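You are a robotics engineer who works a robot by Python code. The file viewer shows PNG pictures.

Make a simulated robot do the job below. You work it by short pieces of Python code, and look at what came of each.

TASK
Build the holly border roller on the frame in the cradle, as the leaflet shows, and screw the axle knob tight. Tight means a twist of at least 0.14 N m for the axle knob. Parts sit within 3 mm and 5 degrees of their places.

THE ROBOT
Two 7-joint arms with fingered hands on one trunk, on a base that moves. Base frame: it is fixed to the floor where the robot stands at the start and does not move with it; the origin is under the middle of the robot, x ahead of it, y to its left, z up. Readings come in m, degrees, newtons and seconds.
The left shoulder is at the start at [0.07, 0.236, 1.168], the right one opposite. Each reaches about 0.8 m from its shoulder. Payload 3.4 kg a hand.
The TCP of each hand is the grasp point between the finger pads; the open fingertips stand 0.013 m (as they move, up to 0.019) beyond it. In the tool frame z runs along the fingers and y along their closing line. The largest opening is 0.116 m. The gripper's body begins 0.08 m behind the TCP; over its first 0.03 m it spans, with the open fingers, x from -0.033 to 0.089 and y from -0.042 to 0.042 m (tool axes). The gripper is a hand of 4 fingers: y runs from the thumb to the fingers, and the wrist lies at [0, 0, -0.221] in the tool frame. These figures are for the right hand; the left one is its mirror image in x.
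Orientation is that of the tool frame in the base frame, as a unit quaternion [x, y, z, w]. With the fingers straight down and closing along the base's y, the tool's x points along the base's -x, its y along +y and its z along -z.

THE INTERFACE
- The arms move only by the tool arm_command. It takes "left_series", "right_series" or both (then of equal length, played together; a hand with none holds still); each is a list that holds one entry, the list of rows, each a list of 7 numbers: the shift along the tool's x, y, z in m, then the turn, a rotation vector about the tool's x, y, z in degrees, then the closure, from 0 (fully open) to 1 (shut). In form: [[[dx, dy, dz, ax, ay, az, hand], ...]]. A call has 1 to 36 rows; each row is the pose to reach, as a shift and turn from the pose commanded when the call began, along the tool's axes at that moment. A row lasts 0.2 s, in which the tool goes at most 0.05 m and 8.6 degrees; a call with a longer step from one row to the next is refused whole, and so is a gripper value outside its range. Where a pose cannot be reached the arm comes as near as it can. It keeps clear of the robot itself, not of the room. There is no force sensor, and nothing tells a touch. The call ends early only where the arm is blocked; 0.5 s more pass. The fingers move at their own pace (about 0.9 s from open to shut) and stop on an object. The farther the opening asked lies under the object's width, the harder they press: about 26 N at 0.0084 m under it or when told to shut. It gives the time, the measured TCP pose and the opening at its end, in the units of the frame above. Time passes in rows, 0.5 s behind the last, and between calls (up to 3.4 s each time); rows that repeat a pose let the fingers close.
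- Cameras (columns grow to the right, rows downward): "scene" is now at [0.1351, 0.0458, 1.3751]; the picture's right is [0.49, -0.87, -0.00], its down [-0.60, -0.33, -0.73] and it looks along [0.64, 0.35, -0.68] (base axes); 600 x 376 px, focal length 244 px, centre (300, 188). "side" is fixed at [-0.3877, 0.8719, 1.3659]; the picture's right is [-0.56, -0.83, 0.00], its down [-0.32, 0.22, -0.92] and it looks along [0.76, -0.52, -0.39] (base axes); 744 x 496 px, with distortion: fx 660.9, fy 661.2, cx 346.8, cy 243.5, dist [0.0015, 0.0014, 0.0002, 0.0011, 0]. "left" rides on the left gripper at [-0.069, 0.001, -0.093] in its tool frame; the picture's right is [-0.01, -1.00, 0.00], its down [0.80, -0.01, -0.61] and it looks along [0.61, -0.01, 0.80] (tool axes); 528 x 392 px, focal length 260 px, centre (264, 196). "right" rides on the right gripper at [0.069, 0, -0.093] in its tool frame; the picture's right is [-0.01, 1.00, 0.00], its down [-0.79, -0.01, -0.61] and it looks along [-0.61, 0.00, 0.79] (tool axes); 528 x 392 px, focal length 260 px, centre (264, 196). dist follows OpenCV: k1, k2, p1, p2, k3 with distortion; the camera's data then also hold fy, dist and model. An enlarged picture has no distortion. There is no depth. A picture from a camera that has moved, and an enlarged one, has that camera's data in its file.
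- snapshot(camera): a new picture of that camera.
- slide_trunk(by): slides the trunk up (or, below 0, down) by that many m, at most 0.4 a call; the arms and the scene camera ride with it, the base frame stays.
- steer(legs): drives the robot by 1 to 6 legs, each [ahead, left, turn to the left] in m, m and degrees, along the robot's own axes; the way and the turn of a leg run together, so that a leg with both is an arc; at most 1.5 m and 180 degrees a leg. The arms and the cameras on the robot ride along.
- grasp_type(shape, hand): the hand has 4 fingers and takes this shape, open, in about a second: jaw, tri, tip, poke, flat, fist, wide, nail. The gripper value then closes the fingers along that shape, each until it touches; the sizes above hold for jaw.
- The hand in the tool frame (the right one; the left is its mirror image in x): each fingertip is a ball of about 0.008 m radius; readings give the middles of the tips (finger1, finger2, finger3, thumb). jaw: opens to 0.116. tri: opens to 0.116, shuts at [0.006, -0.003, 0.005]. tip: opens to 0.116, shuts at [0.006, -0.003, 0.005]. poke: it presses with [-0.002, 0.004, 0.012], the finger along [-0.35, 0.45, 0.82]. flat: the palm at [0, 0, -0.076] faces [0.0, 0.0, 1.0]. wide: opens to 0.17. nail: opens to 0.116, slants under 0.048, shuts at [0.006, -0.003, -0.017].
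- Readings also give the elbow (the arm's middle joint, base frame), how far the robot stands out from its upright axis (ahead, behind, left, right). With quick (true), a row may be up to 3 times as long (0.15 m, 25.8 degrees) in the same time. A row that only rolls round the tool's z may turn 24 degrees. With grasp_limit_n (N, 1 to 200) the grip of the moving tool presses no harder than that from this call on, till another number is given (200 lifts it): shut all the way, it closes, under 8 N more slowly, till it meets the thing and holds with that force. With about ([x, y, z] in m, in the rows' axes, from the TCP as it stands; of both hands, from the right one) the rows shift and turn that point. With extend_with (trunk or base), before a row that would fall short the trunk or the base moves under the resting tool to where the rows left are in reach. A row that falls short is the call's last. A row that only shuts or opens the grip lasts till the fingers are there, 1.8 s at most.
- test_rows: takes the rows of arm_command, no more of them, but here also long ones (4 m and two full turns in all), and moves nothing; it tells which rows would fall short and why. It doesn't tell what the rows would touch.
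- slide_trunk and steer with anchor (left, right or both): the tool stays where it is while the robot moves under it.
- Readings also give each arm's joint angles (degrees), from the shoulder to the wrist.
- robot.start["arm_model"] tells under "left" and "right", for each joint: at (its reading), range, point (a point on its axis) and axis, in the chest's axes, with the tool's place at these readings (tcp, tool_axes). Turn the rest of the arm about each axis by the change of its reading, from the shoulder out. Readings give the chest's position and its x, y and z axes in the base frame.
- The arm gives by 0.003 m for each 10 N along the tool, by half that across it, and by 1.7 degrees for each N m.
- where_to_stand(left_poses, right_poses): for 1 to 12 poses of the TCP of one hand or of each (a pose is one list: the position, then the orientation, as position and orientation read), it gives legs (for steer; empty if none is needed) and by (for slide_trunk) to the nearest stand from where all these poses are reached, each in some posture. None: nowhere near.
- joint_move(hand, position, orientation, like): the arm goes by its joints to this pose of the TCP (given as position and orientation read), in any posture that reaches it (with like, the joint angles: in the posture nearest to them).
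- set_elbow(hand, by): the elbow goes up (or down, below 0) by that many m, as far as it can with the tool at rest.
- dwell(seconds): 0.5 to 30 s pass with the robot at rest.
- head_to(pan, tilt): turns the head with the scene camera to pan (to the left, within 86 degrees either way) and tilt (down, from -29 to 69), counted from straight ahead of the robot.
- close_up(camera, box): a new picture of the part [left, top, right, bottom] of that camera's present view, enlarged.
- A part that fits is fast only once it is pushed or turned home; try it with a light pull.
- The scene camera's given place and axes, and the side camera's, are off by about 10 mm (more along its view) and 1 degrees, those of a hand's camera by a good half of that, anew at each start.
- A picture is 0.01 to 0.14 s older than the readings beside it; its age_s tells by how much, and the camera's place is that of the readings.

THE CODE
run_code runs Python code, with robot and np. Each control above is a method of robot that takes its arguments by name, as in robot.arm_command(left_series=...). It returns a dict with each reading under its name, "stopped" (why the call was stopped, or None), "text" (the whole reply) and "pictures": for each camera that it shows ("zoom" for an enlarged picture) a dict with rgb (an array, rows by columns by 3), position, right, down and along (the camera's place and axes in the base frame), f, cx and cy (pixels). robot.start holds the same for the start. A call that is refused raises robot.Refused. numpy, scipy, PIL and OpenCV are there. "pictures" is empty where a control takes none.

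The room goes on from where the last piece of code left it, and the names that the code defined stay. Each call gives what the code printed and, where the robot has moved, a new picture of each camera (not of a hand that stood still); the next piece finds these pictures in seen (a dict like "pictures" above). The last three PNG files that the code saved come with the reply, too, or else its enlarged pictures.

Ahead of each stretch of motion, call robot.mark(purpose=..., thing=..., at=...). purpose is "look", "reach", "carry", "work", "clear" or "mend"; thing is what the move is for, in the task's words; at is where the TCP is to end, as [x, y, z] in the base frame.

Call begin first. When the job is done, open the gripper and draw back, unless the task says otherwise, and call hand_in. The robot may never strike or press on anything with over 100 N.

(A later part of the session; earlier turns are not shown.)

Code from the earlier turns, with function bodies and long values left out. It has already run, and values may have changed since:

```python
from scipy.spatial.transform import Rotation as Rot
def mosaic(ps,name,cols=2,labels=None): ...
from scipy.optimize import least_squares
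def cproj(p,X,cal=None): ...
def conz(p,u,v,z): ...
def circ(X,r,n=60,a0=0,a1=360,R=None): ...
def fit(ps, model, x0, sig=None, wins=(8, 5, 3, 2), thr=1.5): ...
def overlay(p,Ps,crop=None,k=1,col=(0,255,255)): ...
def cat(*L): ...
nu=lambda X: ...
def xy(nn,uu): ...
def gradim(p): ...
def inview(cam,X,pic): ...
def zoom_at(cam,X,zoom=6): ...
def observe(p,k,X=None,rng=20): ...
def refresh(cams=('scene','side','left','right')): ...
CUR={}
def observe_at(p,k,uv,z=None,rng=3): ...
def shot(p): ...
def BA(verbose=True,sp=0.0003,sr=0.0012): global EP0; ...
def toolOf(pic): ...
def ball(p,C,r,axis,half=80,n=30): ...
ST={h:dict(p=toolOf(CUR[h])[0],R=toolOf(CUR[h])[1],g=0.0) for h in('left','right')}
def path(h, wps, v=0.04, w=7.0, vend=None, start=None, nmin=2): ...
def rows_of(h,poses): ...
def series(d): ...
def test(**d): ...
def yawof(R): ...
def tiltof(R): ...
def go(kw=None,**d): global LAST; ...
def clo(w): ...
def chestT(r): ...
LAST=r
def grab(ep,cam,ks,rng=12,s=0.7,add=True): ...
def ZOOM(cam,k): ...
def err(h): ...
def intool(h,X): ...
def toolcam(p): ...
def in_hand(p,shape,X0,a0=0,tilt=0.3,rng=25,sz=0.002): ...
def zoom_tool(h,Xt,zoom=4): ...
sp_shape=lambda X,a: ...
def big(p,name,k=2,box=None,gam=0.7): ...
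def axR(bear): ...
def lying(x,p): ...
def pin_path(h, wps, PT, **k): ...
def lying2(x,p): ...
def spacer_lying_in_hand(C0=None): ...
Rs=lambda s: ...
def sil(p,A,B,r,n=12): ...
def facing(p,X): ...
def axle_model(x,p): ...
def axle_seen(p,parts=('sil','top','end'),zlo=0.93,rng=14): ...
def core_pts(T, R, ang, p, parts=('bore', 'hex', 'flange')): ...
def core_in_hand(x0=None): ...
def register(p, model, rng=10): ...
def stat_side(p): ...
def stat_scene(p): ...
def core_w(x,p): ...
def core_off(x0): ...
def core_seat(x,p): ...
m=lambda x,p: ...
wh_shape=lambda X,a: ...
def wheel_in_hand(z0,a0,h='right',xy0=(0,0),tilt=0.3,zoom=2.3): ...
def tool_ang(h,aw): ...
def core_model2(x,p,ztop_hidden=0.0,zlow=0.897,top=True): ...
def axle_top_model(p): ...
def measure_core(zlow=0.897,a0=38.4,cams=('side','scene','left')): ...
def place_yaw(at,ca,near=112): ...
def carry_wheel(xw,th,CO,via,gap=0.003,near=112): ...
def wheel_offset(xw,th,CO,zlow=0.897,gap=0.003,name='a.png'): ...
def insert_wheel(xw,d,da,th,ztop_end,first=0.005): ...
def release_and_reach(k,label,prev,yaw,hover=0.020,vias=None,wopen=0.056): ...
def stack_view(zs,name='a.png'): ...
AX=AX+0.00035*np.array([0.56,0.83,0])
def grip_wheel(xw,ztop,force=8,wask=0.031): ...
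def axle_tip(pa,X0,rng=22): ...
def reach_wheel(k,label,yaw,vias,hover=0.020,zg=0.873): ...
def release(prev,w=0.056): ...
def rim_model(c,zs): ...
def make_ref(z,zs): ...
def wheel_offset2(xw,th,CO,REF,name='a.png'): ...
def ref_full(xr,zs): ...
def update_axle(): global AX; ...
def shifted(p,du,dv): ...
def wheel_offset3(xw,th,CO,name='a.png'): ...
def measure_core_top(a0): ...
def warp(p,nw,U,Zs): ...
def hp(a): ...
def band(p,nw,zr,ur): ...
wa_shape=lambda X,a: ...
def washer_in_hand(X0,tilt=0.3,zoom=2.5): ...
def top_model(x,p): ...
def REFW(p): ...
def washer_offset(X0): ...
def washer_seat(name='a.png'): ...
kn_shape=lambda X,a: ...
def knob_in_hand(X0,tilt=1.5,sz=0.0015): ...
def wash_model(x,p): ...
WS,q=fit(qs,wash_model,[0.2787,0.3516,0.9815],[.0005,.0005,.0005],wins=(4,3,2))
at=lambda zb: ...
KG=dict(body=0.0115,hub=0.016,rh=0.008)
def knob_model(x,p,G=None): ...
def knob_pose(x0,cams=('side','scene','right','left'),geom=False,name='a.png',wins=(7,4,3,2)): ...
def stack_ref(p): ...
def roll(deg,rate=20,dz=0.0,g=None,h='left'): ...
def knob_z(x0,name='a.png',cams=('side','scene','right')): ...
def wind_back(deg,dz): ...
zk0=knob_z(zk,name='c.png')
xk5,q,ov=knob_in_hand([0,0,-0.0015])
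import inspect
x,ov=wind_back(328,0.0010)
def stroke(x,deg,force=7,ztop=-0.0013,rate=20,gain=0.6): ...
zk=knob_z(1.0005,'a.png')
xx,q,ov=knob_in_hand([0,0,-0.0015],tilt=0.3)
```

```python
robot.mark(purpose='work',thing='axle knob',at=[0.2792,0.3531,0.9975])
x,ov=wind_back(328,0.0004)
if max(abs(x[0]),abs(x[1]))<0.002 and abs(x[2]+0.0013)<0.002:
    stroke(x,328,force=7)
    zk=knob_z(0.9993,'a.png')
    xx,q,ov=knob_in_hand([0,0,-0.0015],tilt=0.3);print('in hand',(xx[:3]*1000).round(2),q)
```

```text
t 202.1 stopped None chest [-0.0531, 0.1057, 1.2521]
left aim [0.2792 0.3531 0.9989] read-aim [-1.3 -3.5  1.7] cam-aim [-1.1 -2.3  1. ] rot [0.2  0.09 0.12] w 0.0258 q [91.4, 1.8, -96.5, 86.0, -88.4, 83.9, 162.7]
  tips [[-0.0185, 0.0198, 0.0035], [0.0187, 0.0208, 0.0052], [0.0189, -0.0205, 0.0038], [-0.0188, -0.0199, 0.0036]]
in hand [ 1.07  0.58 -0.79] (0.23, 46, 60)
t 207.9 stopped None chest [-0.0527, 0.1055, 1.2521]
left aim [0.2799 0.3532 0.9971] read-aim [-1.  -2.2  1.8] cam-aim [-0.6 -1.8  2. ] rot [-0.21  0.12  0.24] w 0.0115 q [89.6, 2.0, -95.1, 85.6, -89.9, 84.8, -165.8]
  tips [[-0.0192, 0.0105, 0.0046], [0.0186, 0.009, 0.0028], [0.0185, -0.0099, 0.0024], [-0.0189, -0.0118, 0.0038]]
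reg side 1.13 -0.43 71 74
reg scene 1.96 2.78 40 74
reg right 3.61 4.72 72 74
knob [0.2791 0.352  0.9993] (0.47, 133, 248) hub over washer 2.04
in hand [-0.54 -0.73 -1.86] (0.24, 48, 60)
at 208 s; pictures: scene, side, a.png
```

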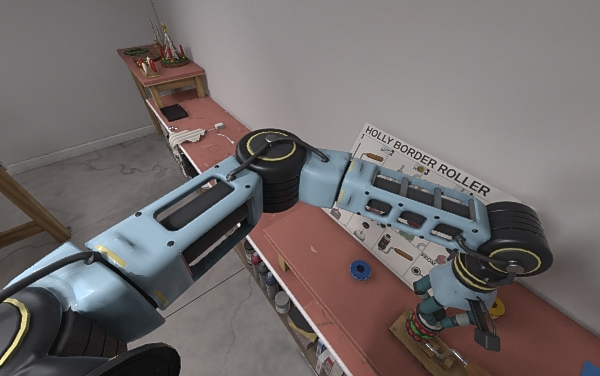

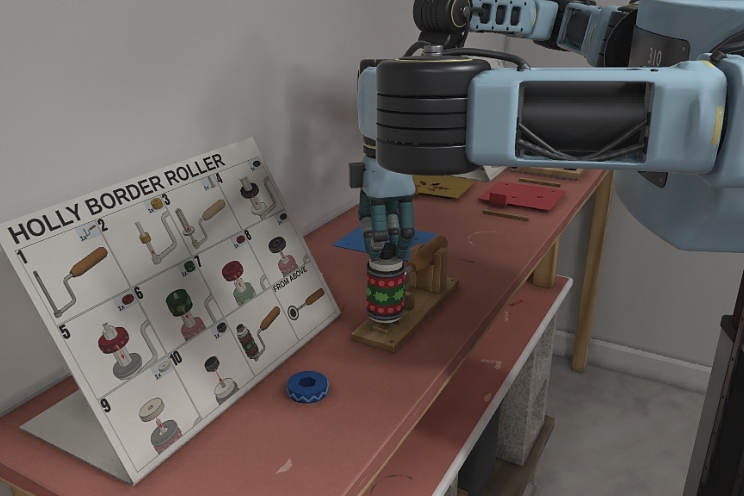

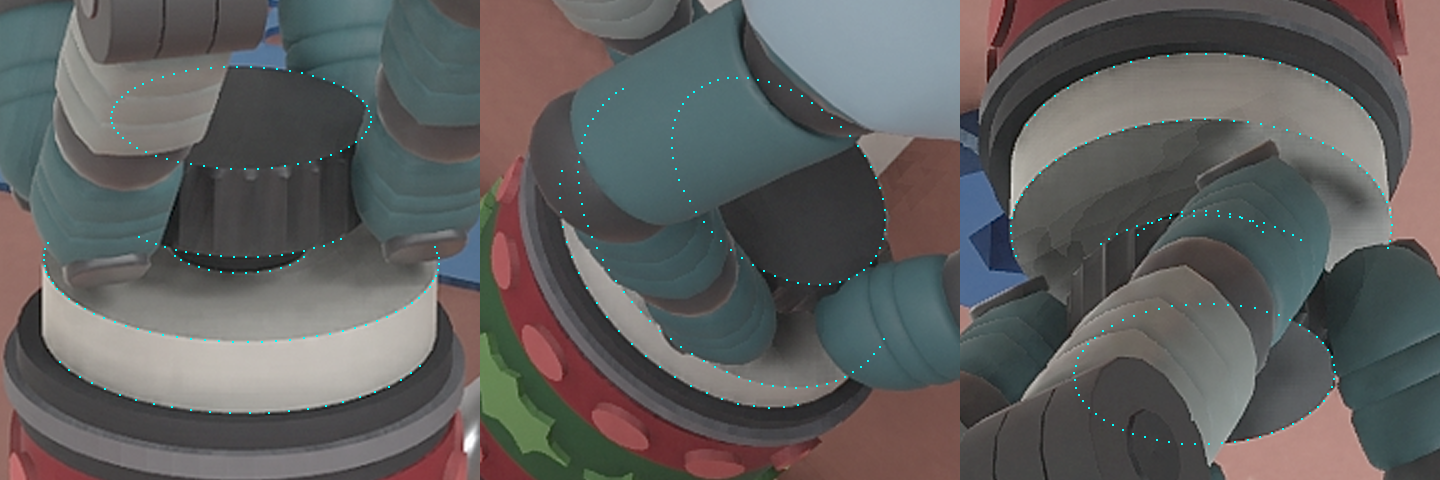

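```python
robot.mark(purpose='work',thing='axle knob',at=[0.2797,0.3535,0.9962])
x,ov=wind_back(328,0.0004)
if max(abs(x[0]),abs(x[1]))<0.002 and abs(x[2]+0.0013)<0.002:
    stroke(x,328,force=7,ztop=-0.0010)
    zk=knob_z(0.9982,'a.png')
    xx,q,ov=knob_in_hand([0,0,-0.0015],tilt=0.3);print('in hand',(xx[:3]*1000).round(2),q)
```

```text
t 212.5 stopped None chest [-0.0529, 0.1057, 1.2521]
left aim [0.2799 0.3532 0.9975] read-aim [-0.4 -1.7  2.2] cam-aim [-1.2 -0.5  1.9] rot [0.14 0.11 0.  ] w 0.0259 q [91.5, 1.7, -96.6, 85.7, -88.2, 83.7, 162.3]
  tips [[-0.0195, 0.0209, 0.005], [0.0191, 0.0207, 0.0039], [0.0194, -0.0217, 0.0045], [-0.0194, -0.0209, 0.0046]]
in hand [-0.16 -0.2   0.07] (0.19, 50, 60)
t 217.8 stopped None chest [-0.0564, 0.1081, 1.2527]
left aim [0.2797 0.3532 0.9952] read-aim [-4.5  3.4  2.5] cam-aim [-5.1  3.4  1.9] rot [ 0.19 -0.24  0.03] w 0.008 q [89.9, 2.5, -95.4, 86.5, -90.2, 84.6, -165.4]
  tips [[-0.0193, 0.0063, 0.0012], [0.0186, -0.0042, -0.0042], [0.0185, -0.0121, 0.0043], [-0.0196, -0.0059, 0.0013]]
reg side -4.35 3.88 23 74
reg scene 1.95 6.9 24 74
reg right 3.18 2.33 18 74
knob [0.2789 0.3523 0.9981] (0.88, 78, 248) hub over washer 0.87
in hand [ 1.   -0.89 -0.99] (0.72, 17, 60)
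at 221 s; pictures: scene, left, side, a.png
```

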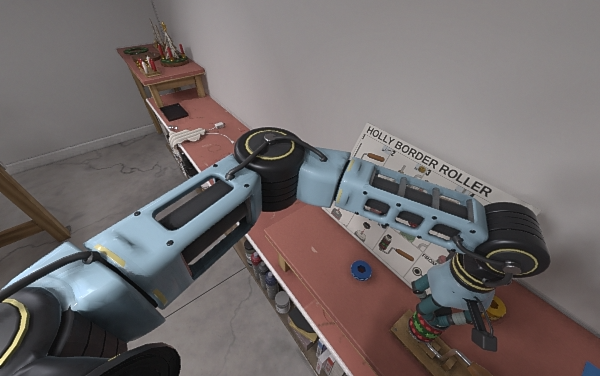

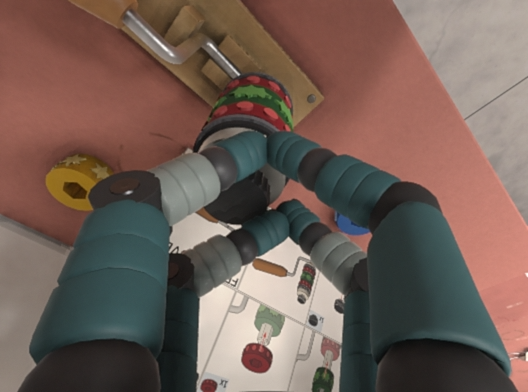

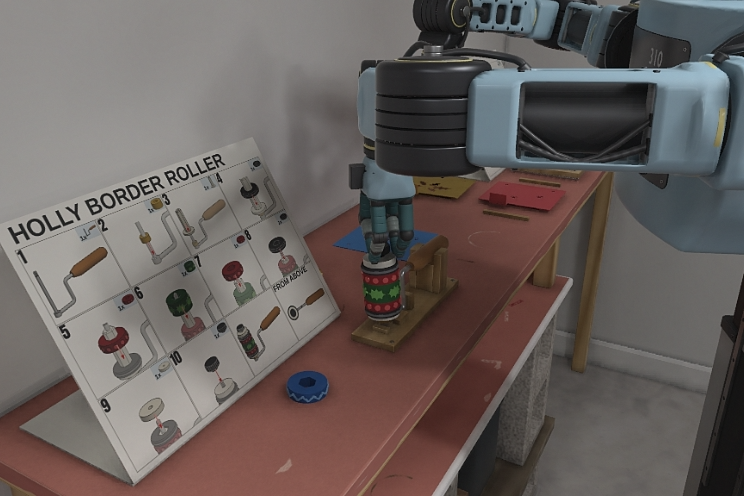

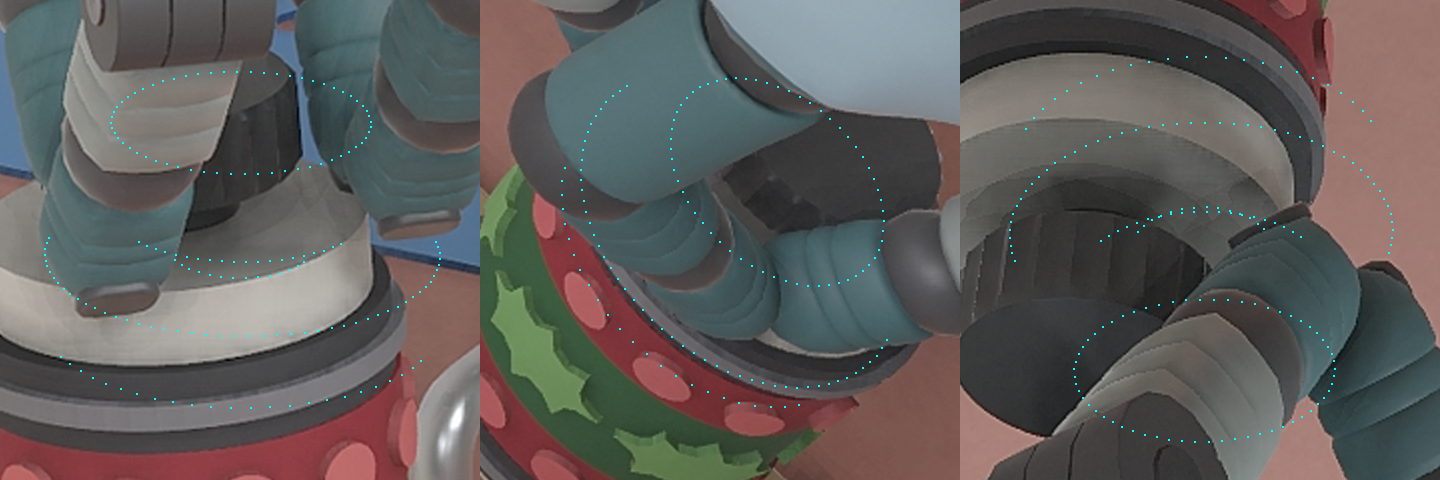

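```python
print(LAST['text'])
refresh(('left','right','side','scene'))
ps=[zoom_at('side',[0.285,0.33,0.92],zoom=3.2),zoom_at('scene',[0.285,0.33,0.92],zoom=3.5)]
big(ps[0],'a.png',k=1.8)
big(ps[1],'b.png',k=2)
big(CUR['right'],'c.png',k=2.4)
```

```text
t: 217.8
left_position: [0.2752, 0.3566, 0.9977]
left_orientation: [0.828, 0.56, 0.004, -0.001]
left_grip_width: 0.008
left_shape: jaw
left_fingertips: [[-0.0193, 0.0063, 0.0012], [0.0186, -0.0042, -0.0042], [0.0185, -0.0121, 0.0043], [-0.0196, -0.0059, 0.0013]]
left_joint angles: [89.9, 2.5, -95.4, 86.5, -90.2, 84.6, -165.4]
left_elbow: [0.0108, 0.5094, 1.2484]
right_position: [0.3869, 0.1655, 1.0757]
right_orientation: [0.856, -0.516, 0.0, -0.001]
right_grip_width: 0.0692
right_shape: tip
right_fingertips: [[0.0188, 0.0419, 0.0037], [-0.019, 0.0428, 0.005], [-0.019, -0.0425, 0.0056], [0.019, -0.0434, 0.0054]]
right_joint angles: [100.2, 83.5, -90.8, 134.1, -82.7, 95.8, 70.8]
right_elbow: [0.4018, -0.1378, 1.261]
left joints allow a turn about the tool's z of: [0.0, -340.0]
trunk travel left (down, up): [-0.758, 0.182]
robot x, y, heading: [-0.0571, 0.1077, 47.6]
stands out: [0.451, 0.263, 0.295, 0.568]
chest position: [-0.0564, 0.1081, 1.2527]
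chest axes: [[0.6739, 0.7389, -0.0023], [-0.7389, 0.6739, -0.0011], [0.0008, 0.0024, 1.0]]
head pan, tilt: [29.0, 43.0]
at 224 s; pictures: a.png, b.png, c.png
```

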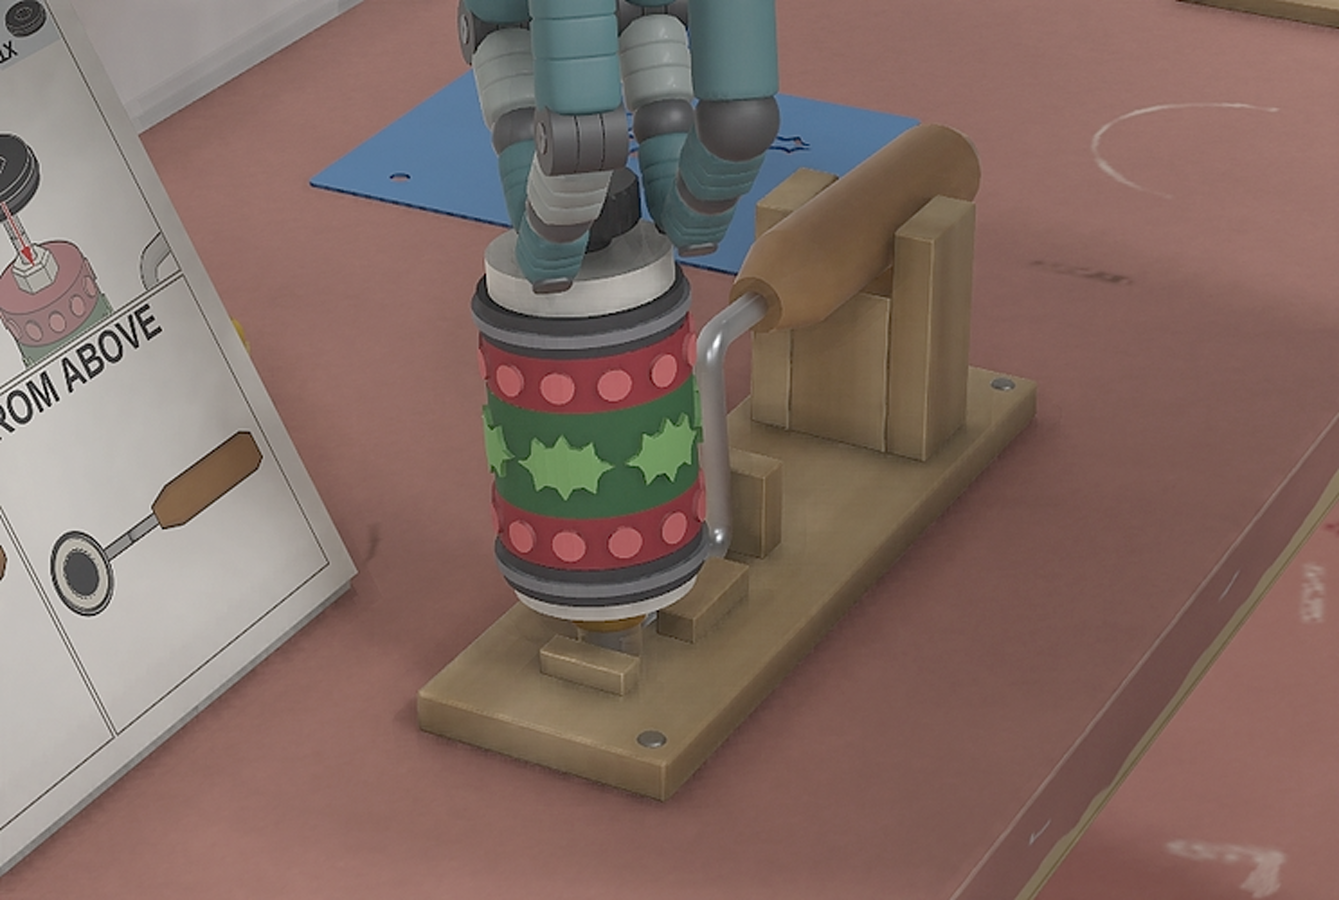

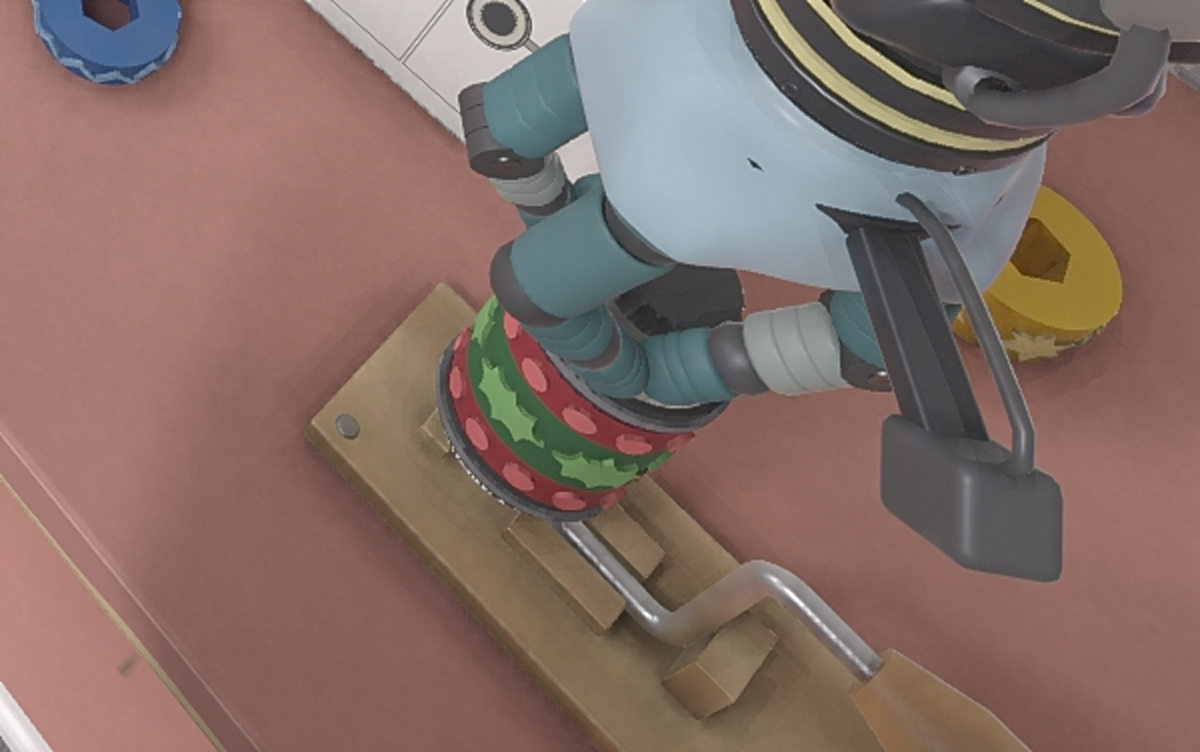

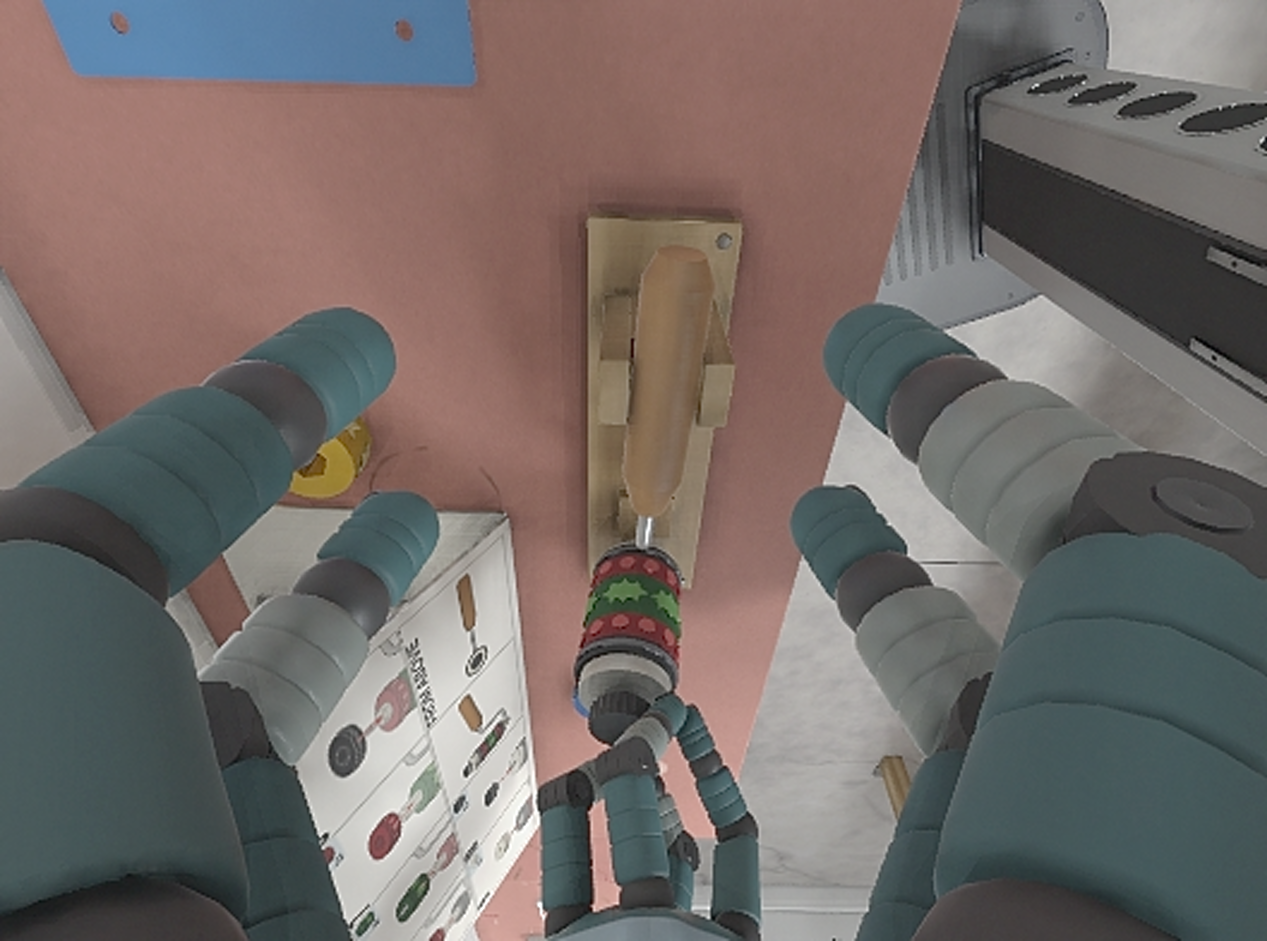

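```python
K0=np.array([0.288,0.358,0.992])
ps=[zoom_at('left',K0,zoom=3),zoom_at('right',K0,zoom=5)]
big(ps[0],'a.png',k=2.4)
big(ps[1],'b.png',k=2.4)
p3=zoom_at('side',K0+[0,0,-0.005],zoom=6)
big(p3,'c.png',k=1.9)
print(KG,WS,AX)
```

```text
{'body': np.float64(0.010942918194860162), 'hub': np.float64(0.016086309845541095), 'rh': np.float64(0.008238881428615105)} [0.2792 0.3517 0.9812] [0.279  0.352  0.9934]
at 228 s; pictures: a.png, b.png, c.png
```

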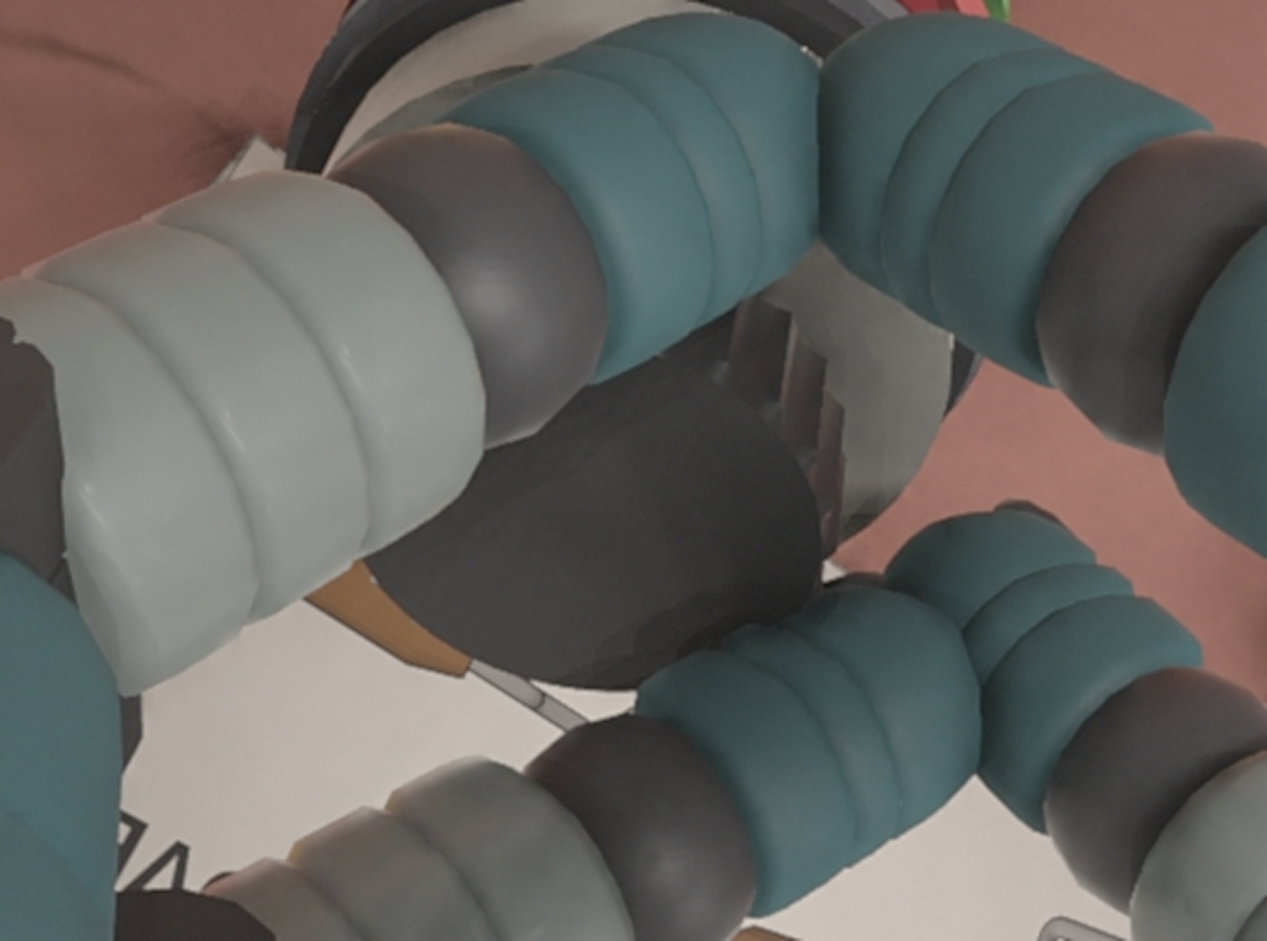

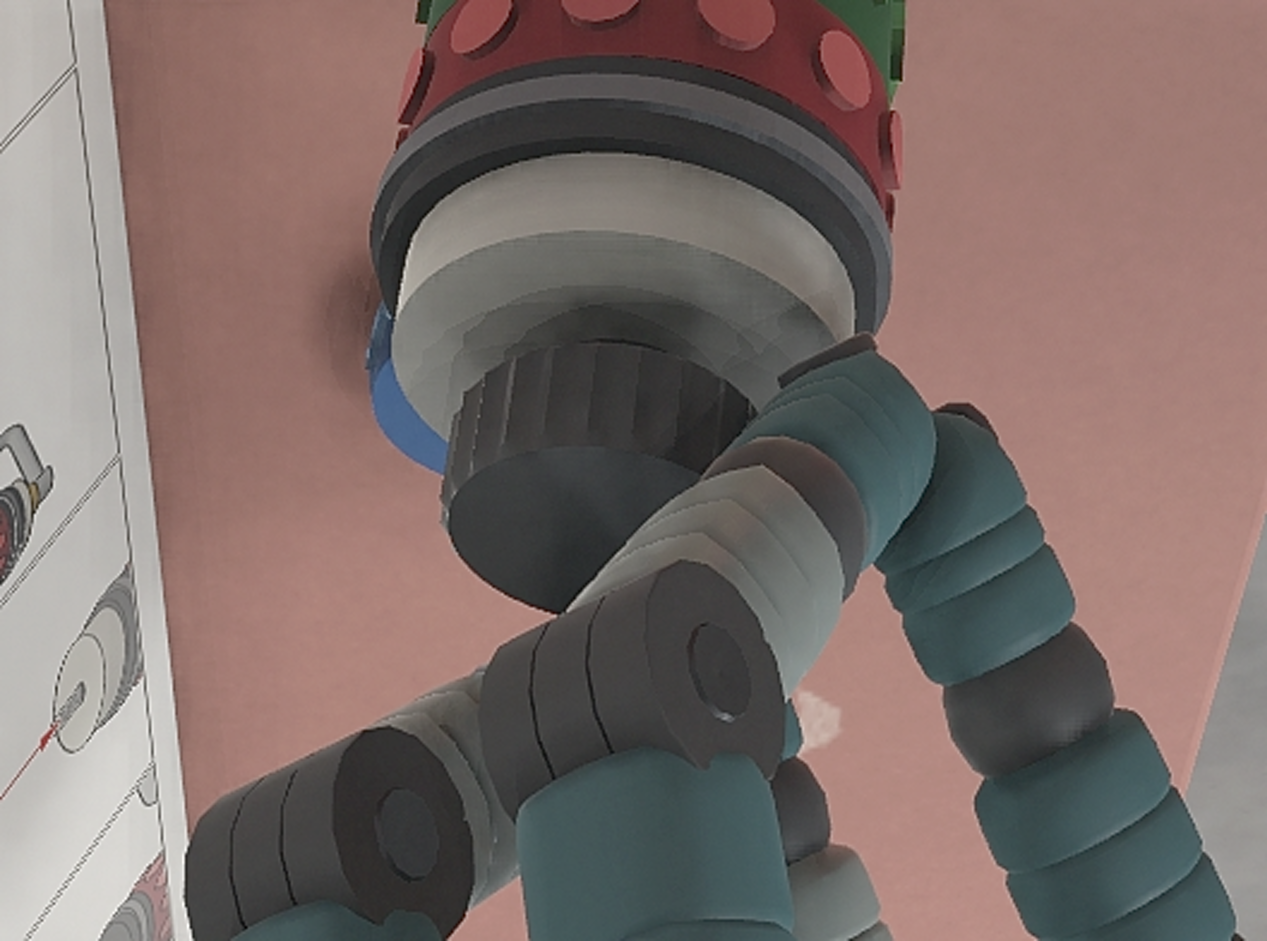

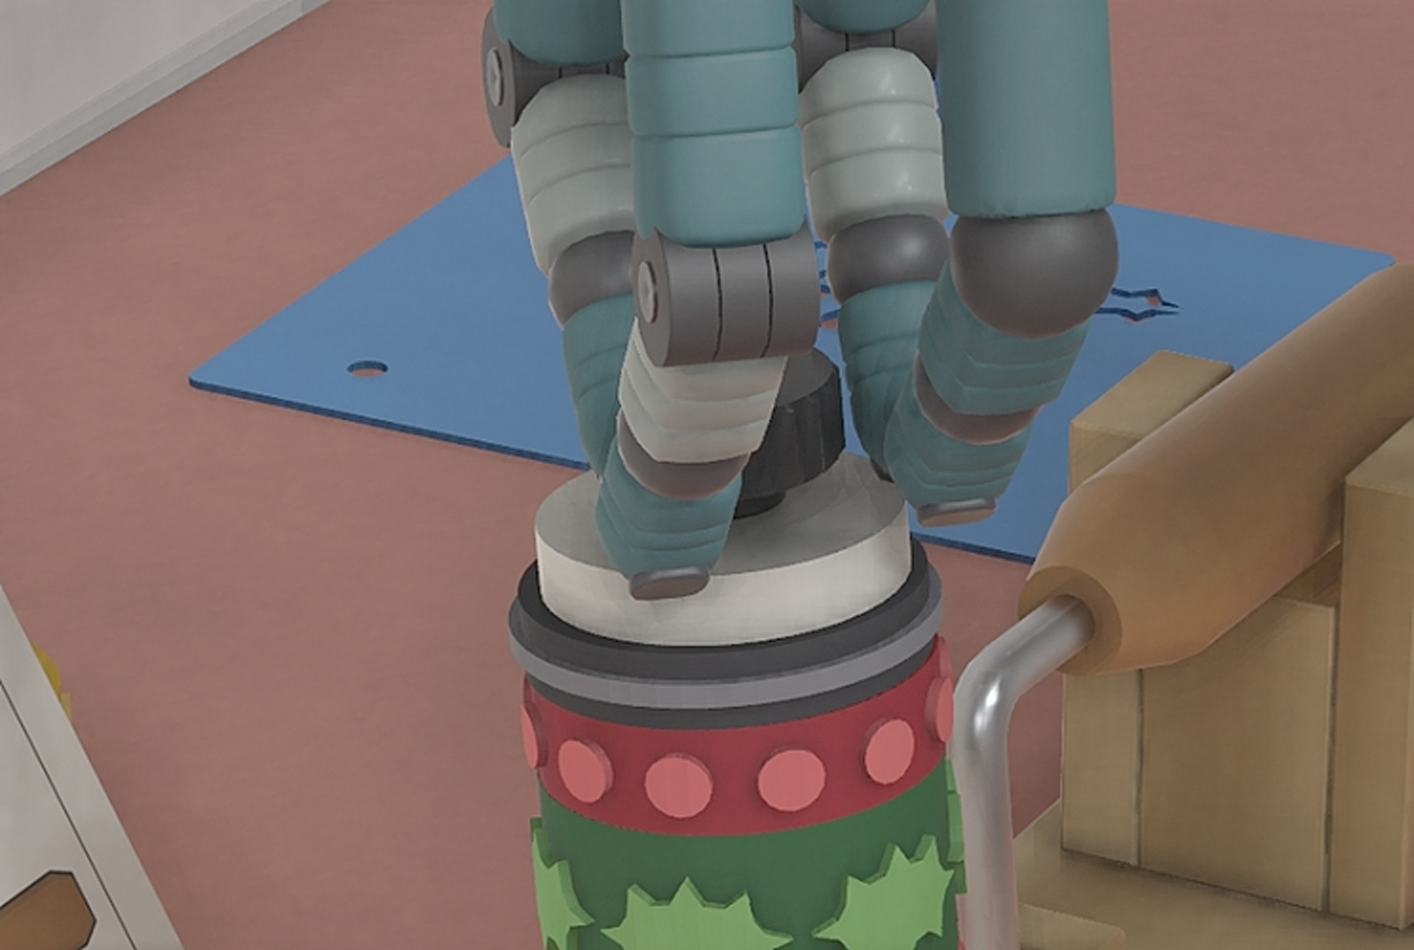

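```python
def tilt_model(x,p):
    # x: washer top centre, tilt about x,y
    R=Rot.from_rotvec(np.radians([x[3],x[4],0])).as_matrix();T=np.array(x[:3]);a0=facing(p,T);z=R[:,2]
    L=[circ(T,0.023,50,a0-100,a0+100,R=R),circ(T-z*0.009,0.023,24,a0-65,a0+65,R=R)]
    if p['cam']=='side':
        for d in(0.0188,0.0328,0.0608,0.0748): L.append(circ(T-z*d,0.0256,24,a0-60,a0+60,R=R))
    return cat(*L)
pS=zoom_at('side',[0.285,0.355,0.945],zoom=5);pR=zoom_at('right',[0.285,0.355,0.98],zoom=5);pC=zoom_at('scene',[0.285,0.355,0.97],zoom=6)
def tri(ps,uvs):
    def res(X): return np.concatenate([cproj(p,X[None])[0]-np.array(uv) for p,uv in zip(ps,uvs)])
    s=least_squares(res,np.array([0.28,0.35,0.98]));return s.x,s.fun
x0=[0.2792+0.011*np.cos(np.radians(24.5)),0.3517+0.011*np.sin(np.radians(24.5)),0.9815,-6*np.sin(np.radians(24.5)),6*np.cos(np.radians(24.5))]
xt,q=fit([pS,pR],tilt_model,x0,[.004,.004,.003,3,3],wins=(20,12,7,4,3,2))
print(xt,q,'n,u shift',np.array(nu(xt[:3]))-np.array(nu(WS)))
mosaic([overlay(p,tilt_model(xt,p)[0]) for p in (pS,pR)],'a.png',2)
```

```text
[ 0.2895  0.356   0.982  -2.342   4.9642] (0.58, 172, 244) n,u shift [ 0.0111 -0.0004  0.0008]
at 231 s; pictures: a.png
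```

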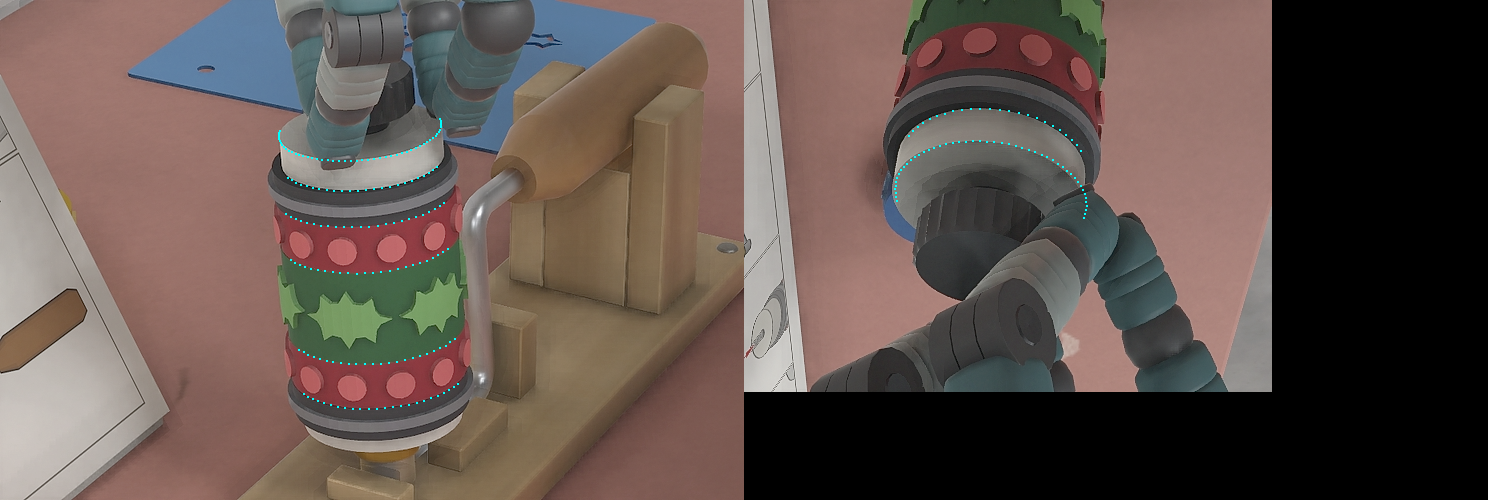

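```python
s0=ST['left'];nv=np.array([np.cos(np.radians(24.5)),np.sin(np.radians(24.5)),0]);uv_=np.array([-nv[1],nv[0],0])
pa=s0['p']+np.array([-0.004,0.003,0.0025])
pb=pa-0.006*nv+np.array([0,0,0.006])
pc_=pa-0.008*nv+np.array([0,0,0.024])
robot.mark(purpose='mend',thing='axle knob',at=[float(v) for v in pc_])
pp=path('left',[(pa,None,None,0.003),(pb,None,None,0.004),(pc_,None,None,0.008)])
print(len(pp))
go(left=pp)
refresh(('right',))
pS=zoom_at('side',[0.282,0.353,0.945],zoom=5);pR=zoom_at('right',[0.282,0.353,0.98],zoom=5)
best=None
for sh in (0,0.005,0.011):
    x0=[*(WS+sh*nv),-sh/0.011*2.3,sh/0.011*5]
    xt,q=fit([pS,pR],tilt_model,x0,[.004,.004,.003,3,3],wins=(10,7,4,3,2))
    if best is None or q[1]>best[1][1]:best=(xt,q)
xt,q=best
print(xt,q,'n,u shift',np.array(nu(xt[:3]))-np.array(nu(WS)))
mosaic([overlay(p,tilt_model(xt,p)[0]) for p in (pS,pR)],'a.png',2)
```

```text
8
t 233.3 stopped None chest [-0.0526, 0.1067, 1.2521]
left aim [0.2685 0.3529 1.0217] read-aim [-0.9 -1.   3.3] cam-aim [-2.2 -1.   2.1] rot [ 0.12 -0.15 -0.01] w 0.0001 q [92.3, 4.4, -93.1, 90.1, -88.1, 86.9, -164.0]
  tips [[-0.0187, 0.0068, 0.0046], [0.0185, 0.0035, 0.0029], [0.0196, -0.0084, 0.0053], [-0.0192, -0.0062, 0.004]]
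[ 0.2797  0.3519  0.9815 -0.2565 -0.3874] (0.26, 230, 244) n,u shift [ 0.0006 -0.0001  0.0003]
at 233 s; pictures: scene, left, side, a.png
```

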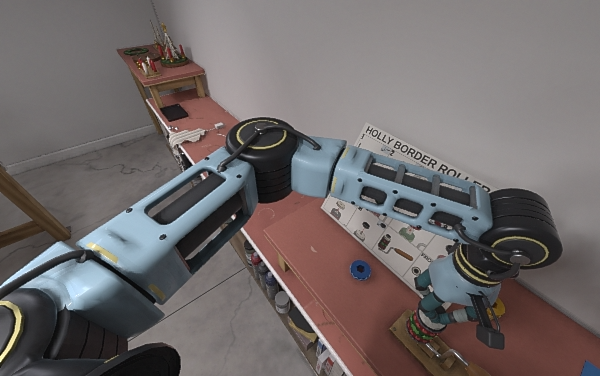

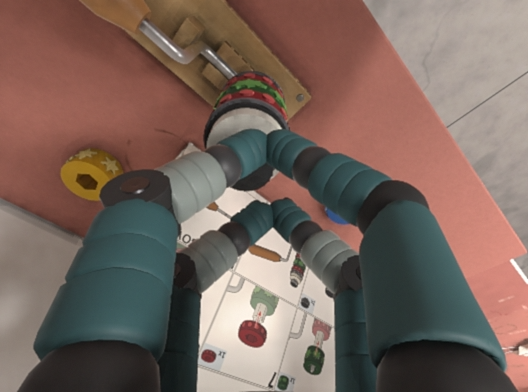

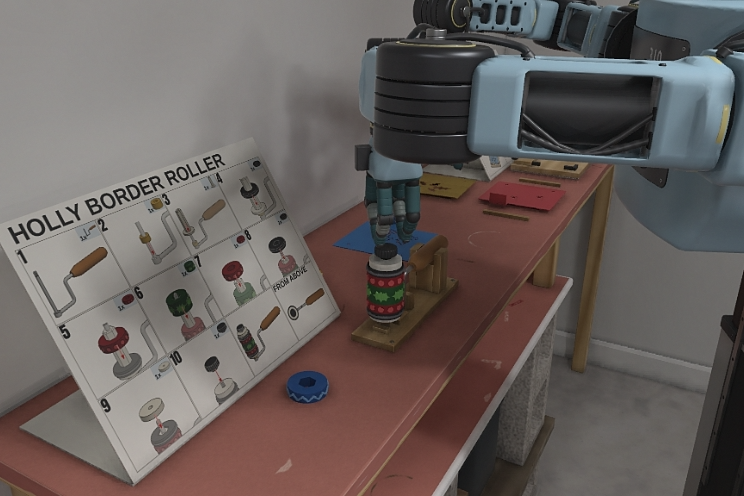

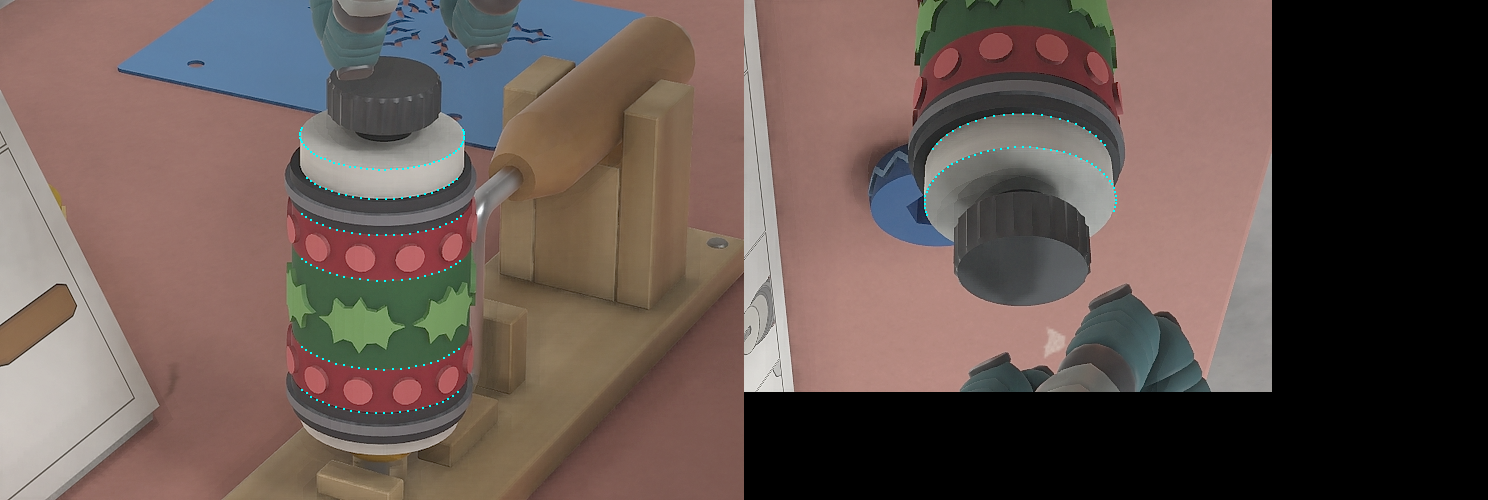

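```python
zk=knob_z(0.9982,'a.png')
H0=np.array([*xy(nu(AX)[0],nu(AX)[1]-0.14)[:2],0.935])
print(nu(AX),H0)
pS=zoom_at('side',H0,zoom=5);pR=zoom_at('right',H0,zoom=2.6);pC=zoom_at('scene',H0+[-0.01,0.02,0],zoom=4)
big(pR,'b.png',k=2.4);big(pS,'c.png',k=1.9)
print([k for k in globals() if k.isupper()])
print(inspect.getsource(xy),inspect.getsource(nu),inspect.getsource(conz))
```

```text
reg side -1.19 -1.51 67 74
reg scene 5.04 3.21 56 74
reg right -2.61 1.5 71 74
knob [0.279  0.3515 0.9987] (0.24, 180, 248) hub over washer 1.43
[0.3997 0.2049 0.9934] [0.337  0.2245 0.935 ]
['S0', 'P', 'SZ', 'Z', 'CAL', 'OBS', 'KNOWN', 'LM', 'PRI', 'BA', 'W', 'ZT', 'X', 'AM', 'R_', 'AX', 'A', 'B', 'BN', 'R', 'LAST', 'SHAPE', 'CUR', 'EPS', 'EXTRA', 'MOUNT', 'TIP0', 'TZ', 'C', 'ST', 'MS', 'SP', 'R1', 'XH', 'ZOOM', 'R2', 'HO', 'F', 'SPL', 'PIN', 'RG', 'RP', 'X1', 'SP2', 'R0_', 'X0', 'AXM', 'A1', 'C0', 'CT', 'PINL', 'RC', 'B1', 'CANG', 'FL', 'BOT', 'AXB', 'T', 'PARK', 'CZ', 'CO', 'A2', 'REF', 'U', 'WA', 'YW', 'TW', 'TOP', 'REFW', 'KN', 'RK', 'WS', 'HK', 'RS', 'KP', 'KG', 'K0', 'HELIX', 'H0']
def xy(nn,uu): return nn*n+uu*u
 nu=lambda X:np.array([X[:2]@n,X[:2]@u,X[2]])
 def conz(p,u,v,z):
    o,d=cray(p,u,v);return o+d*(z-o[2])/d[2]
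at 233 s; pictures: a.png, b.png, c.png
```

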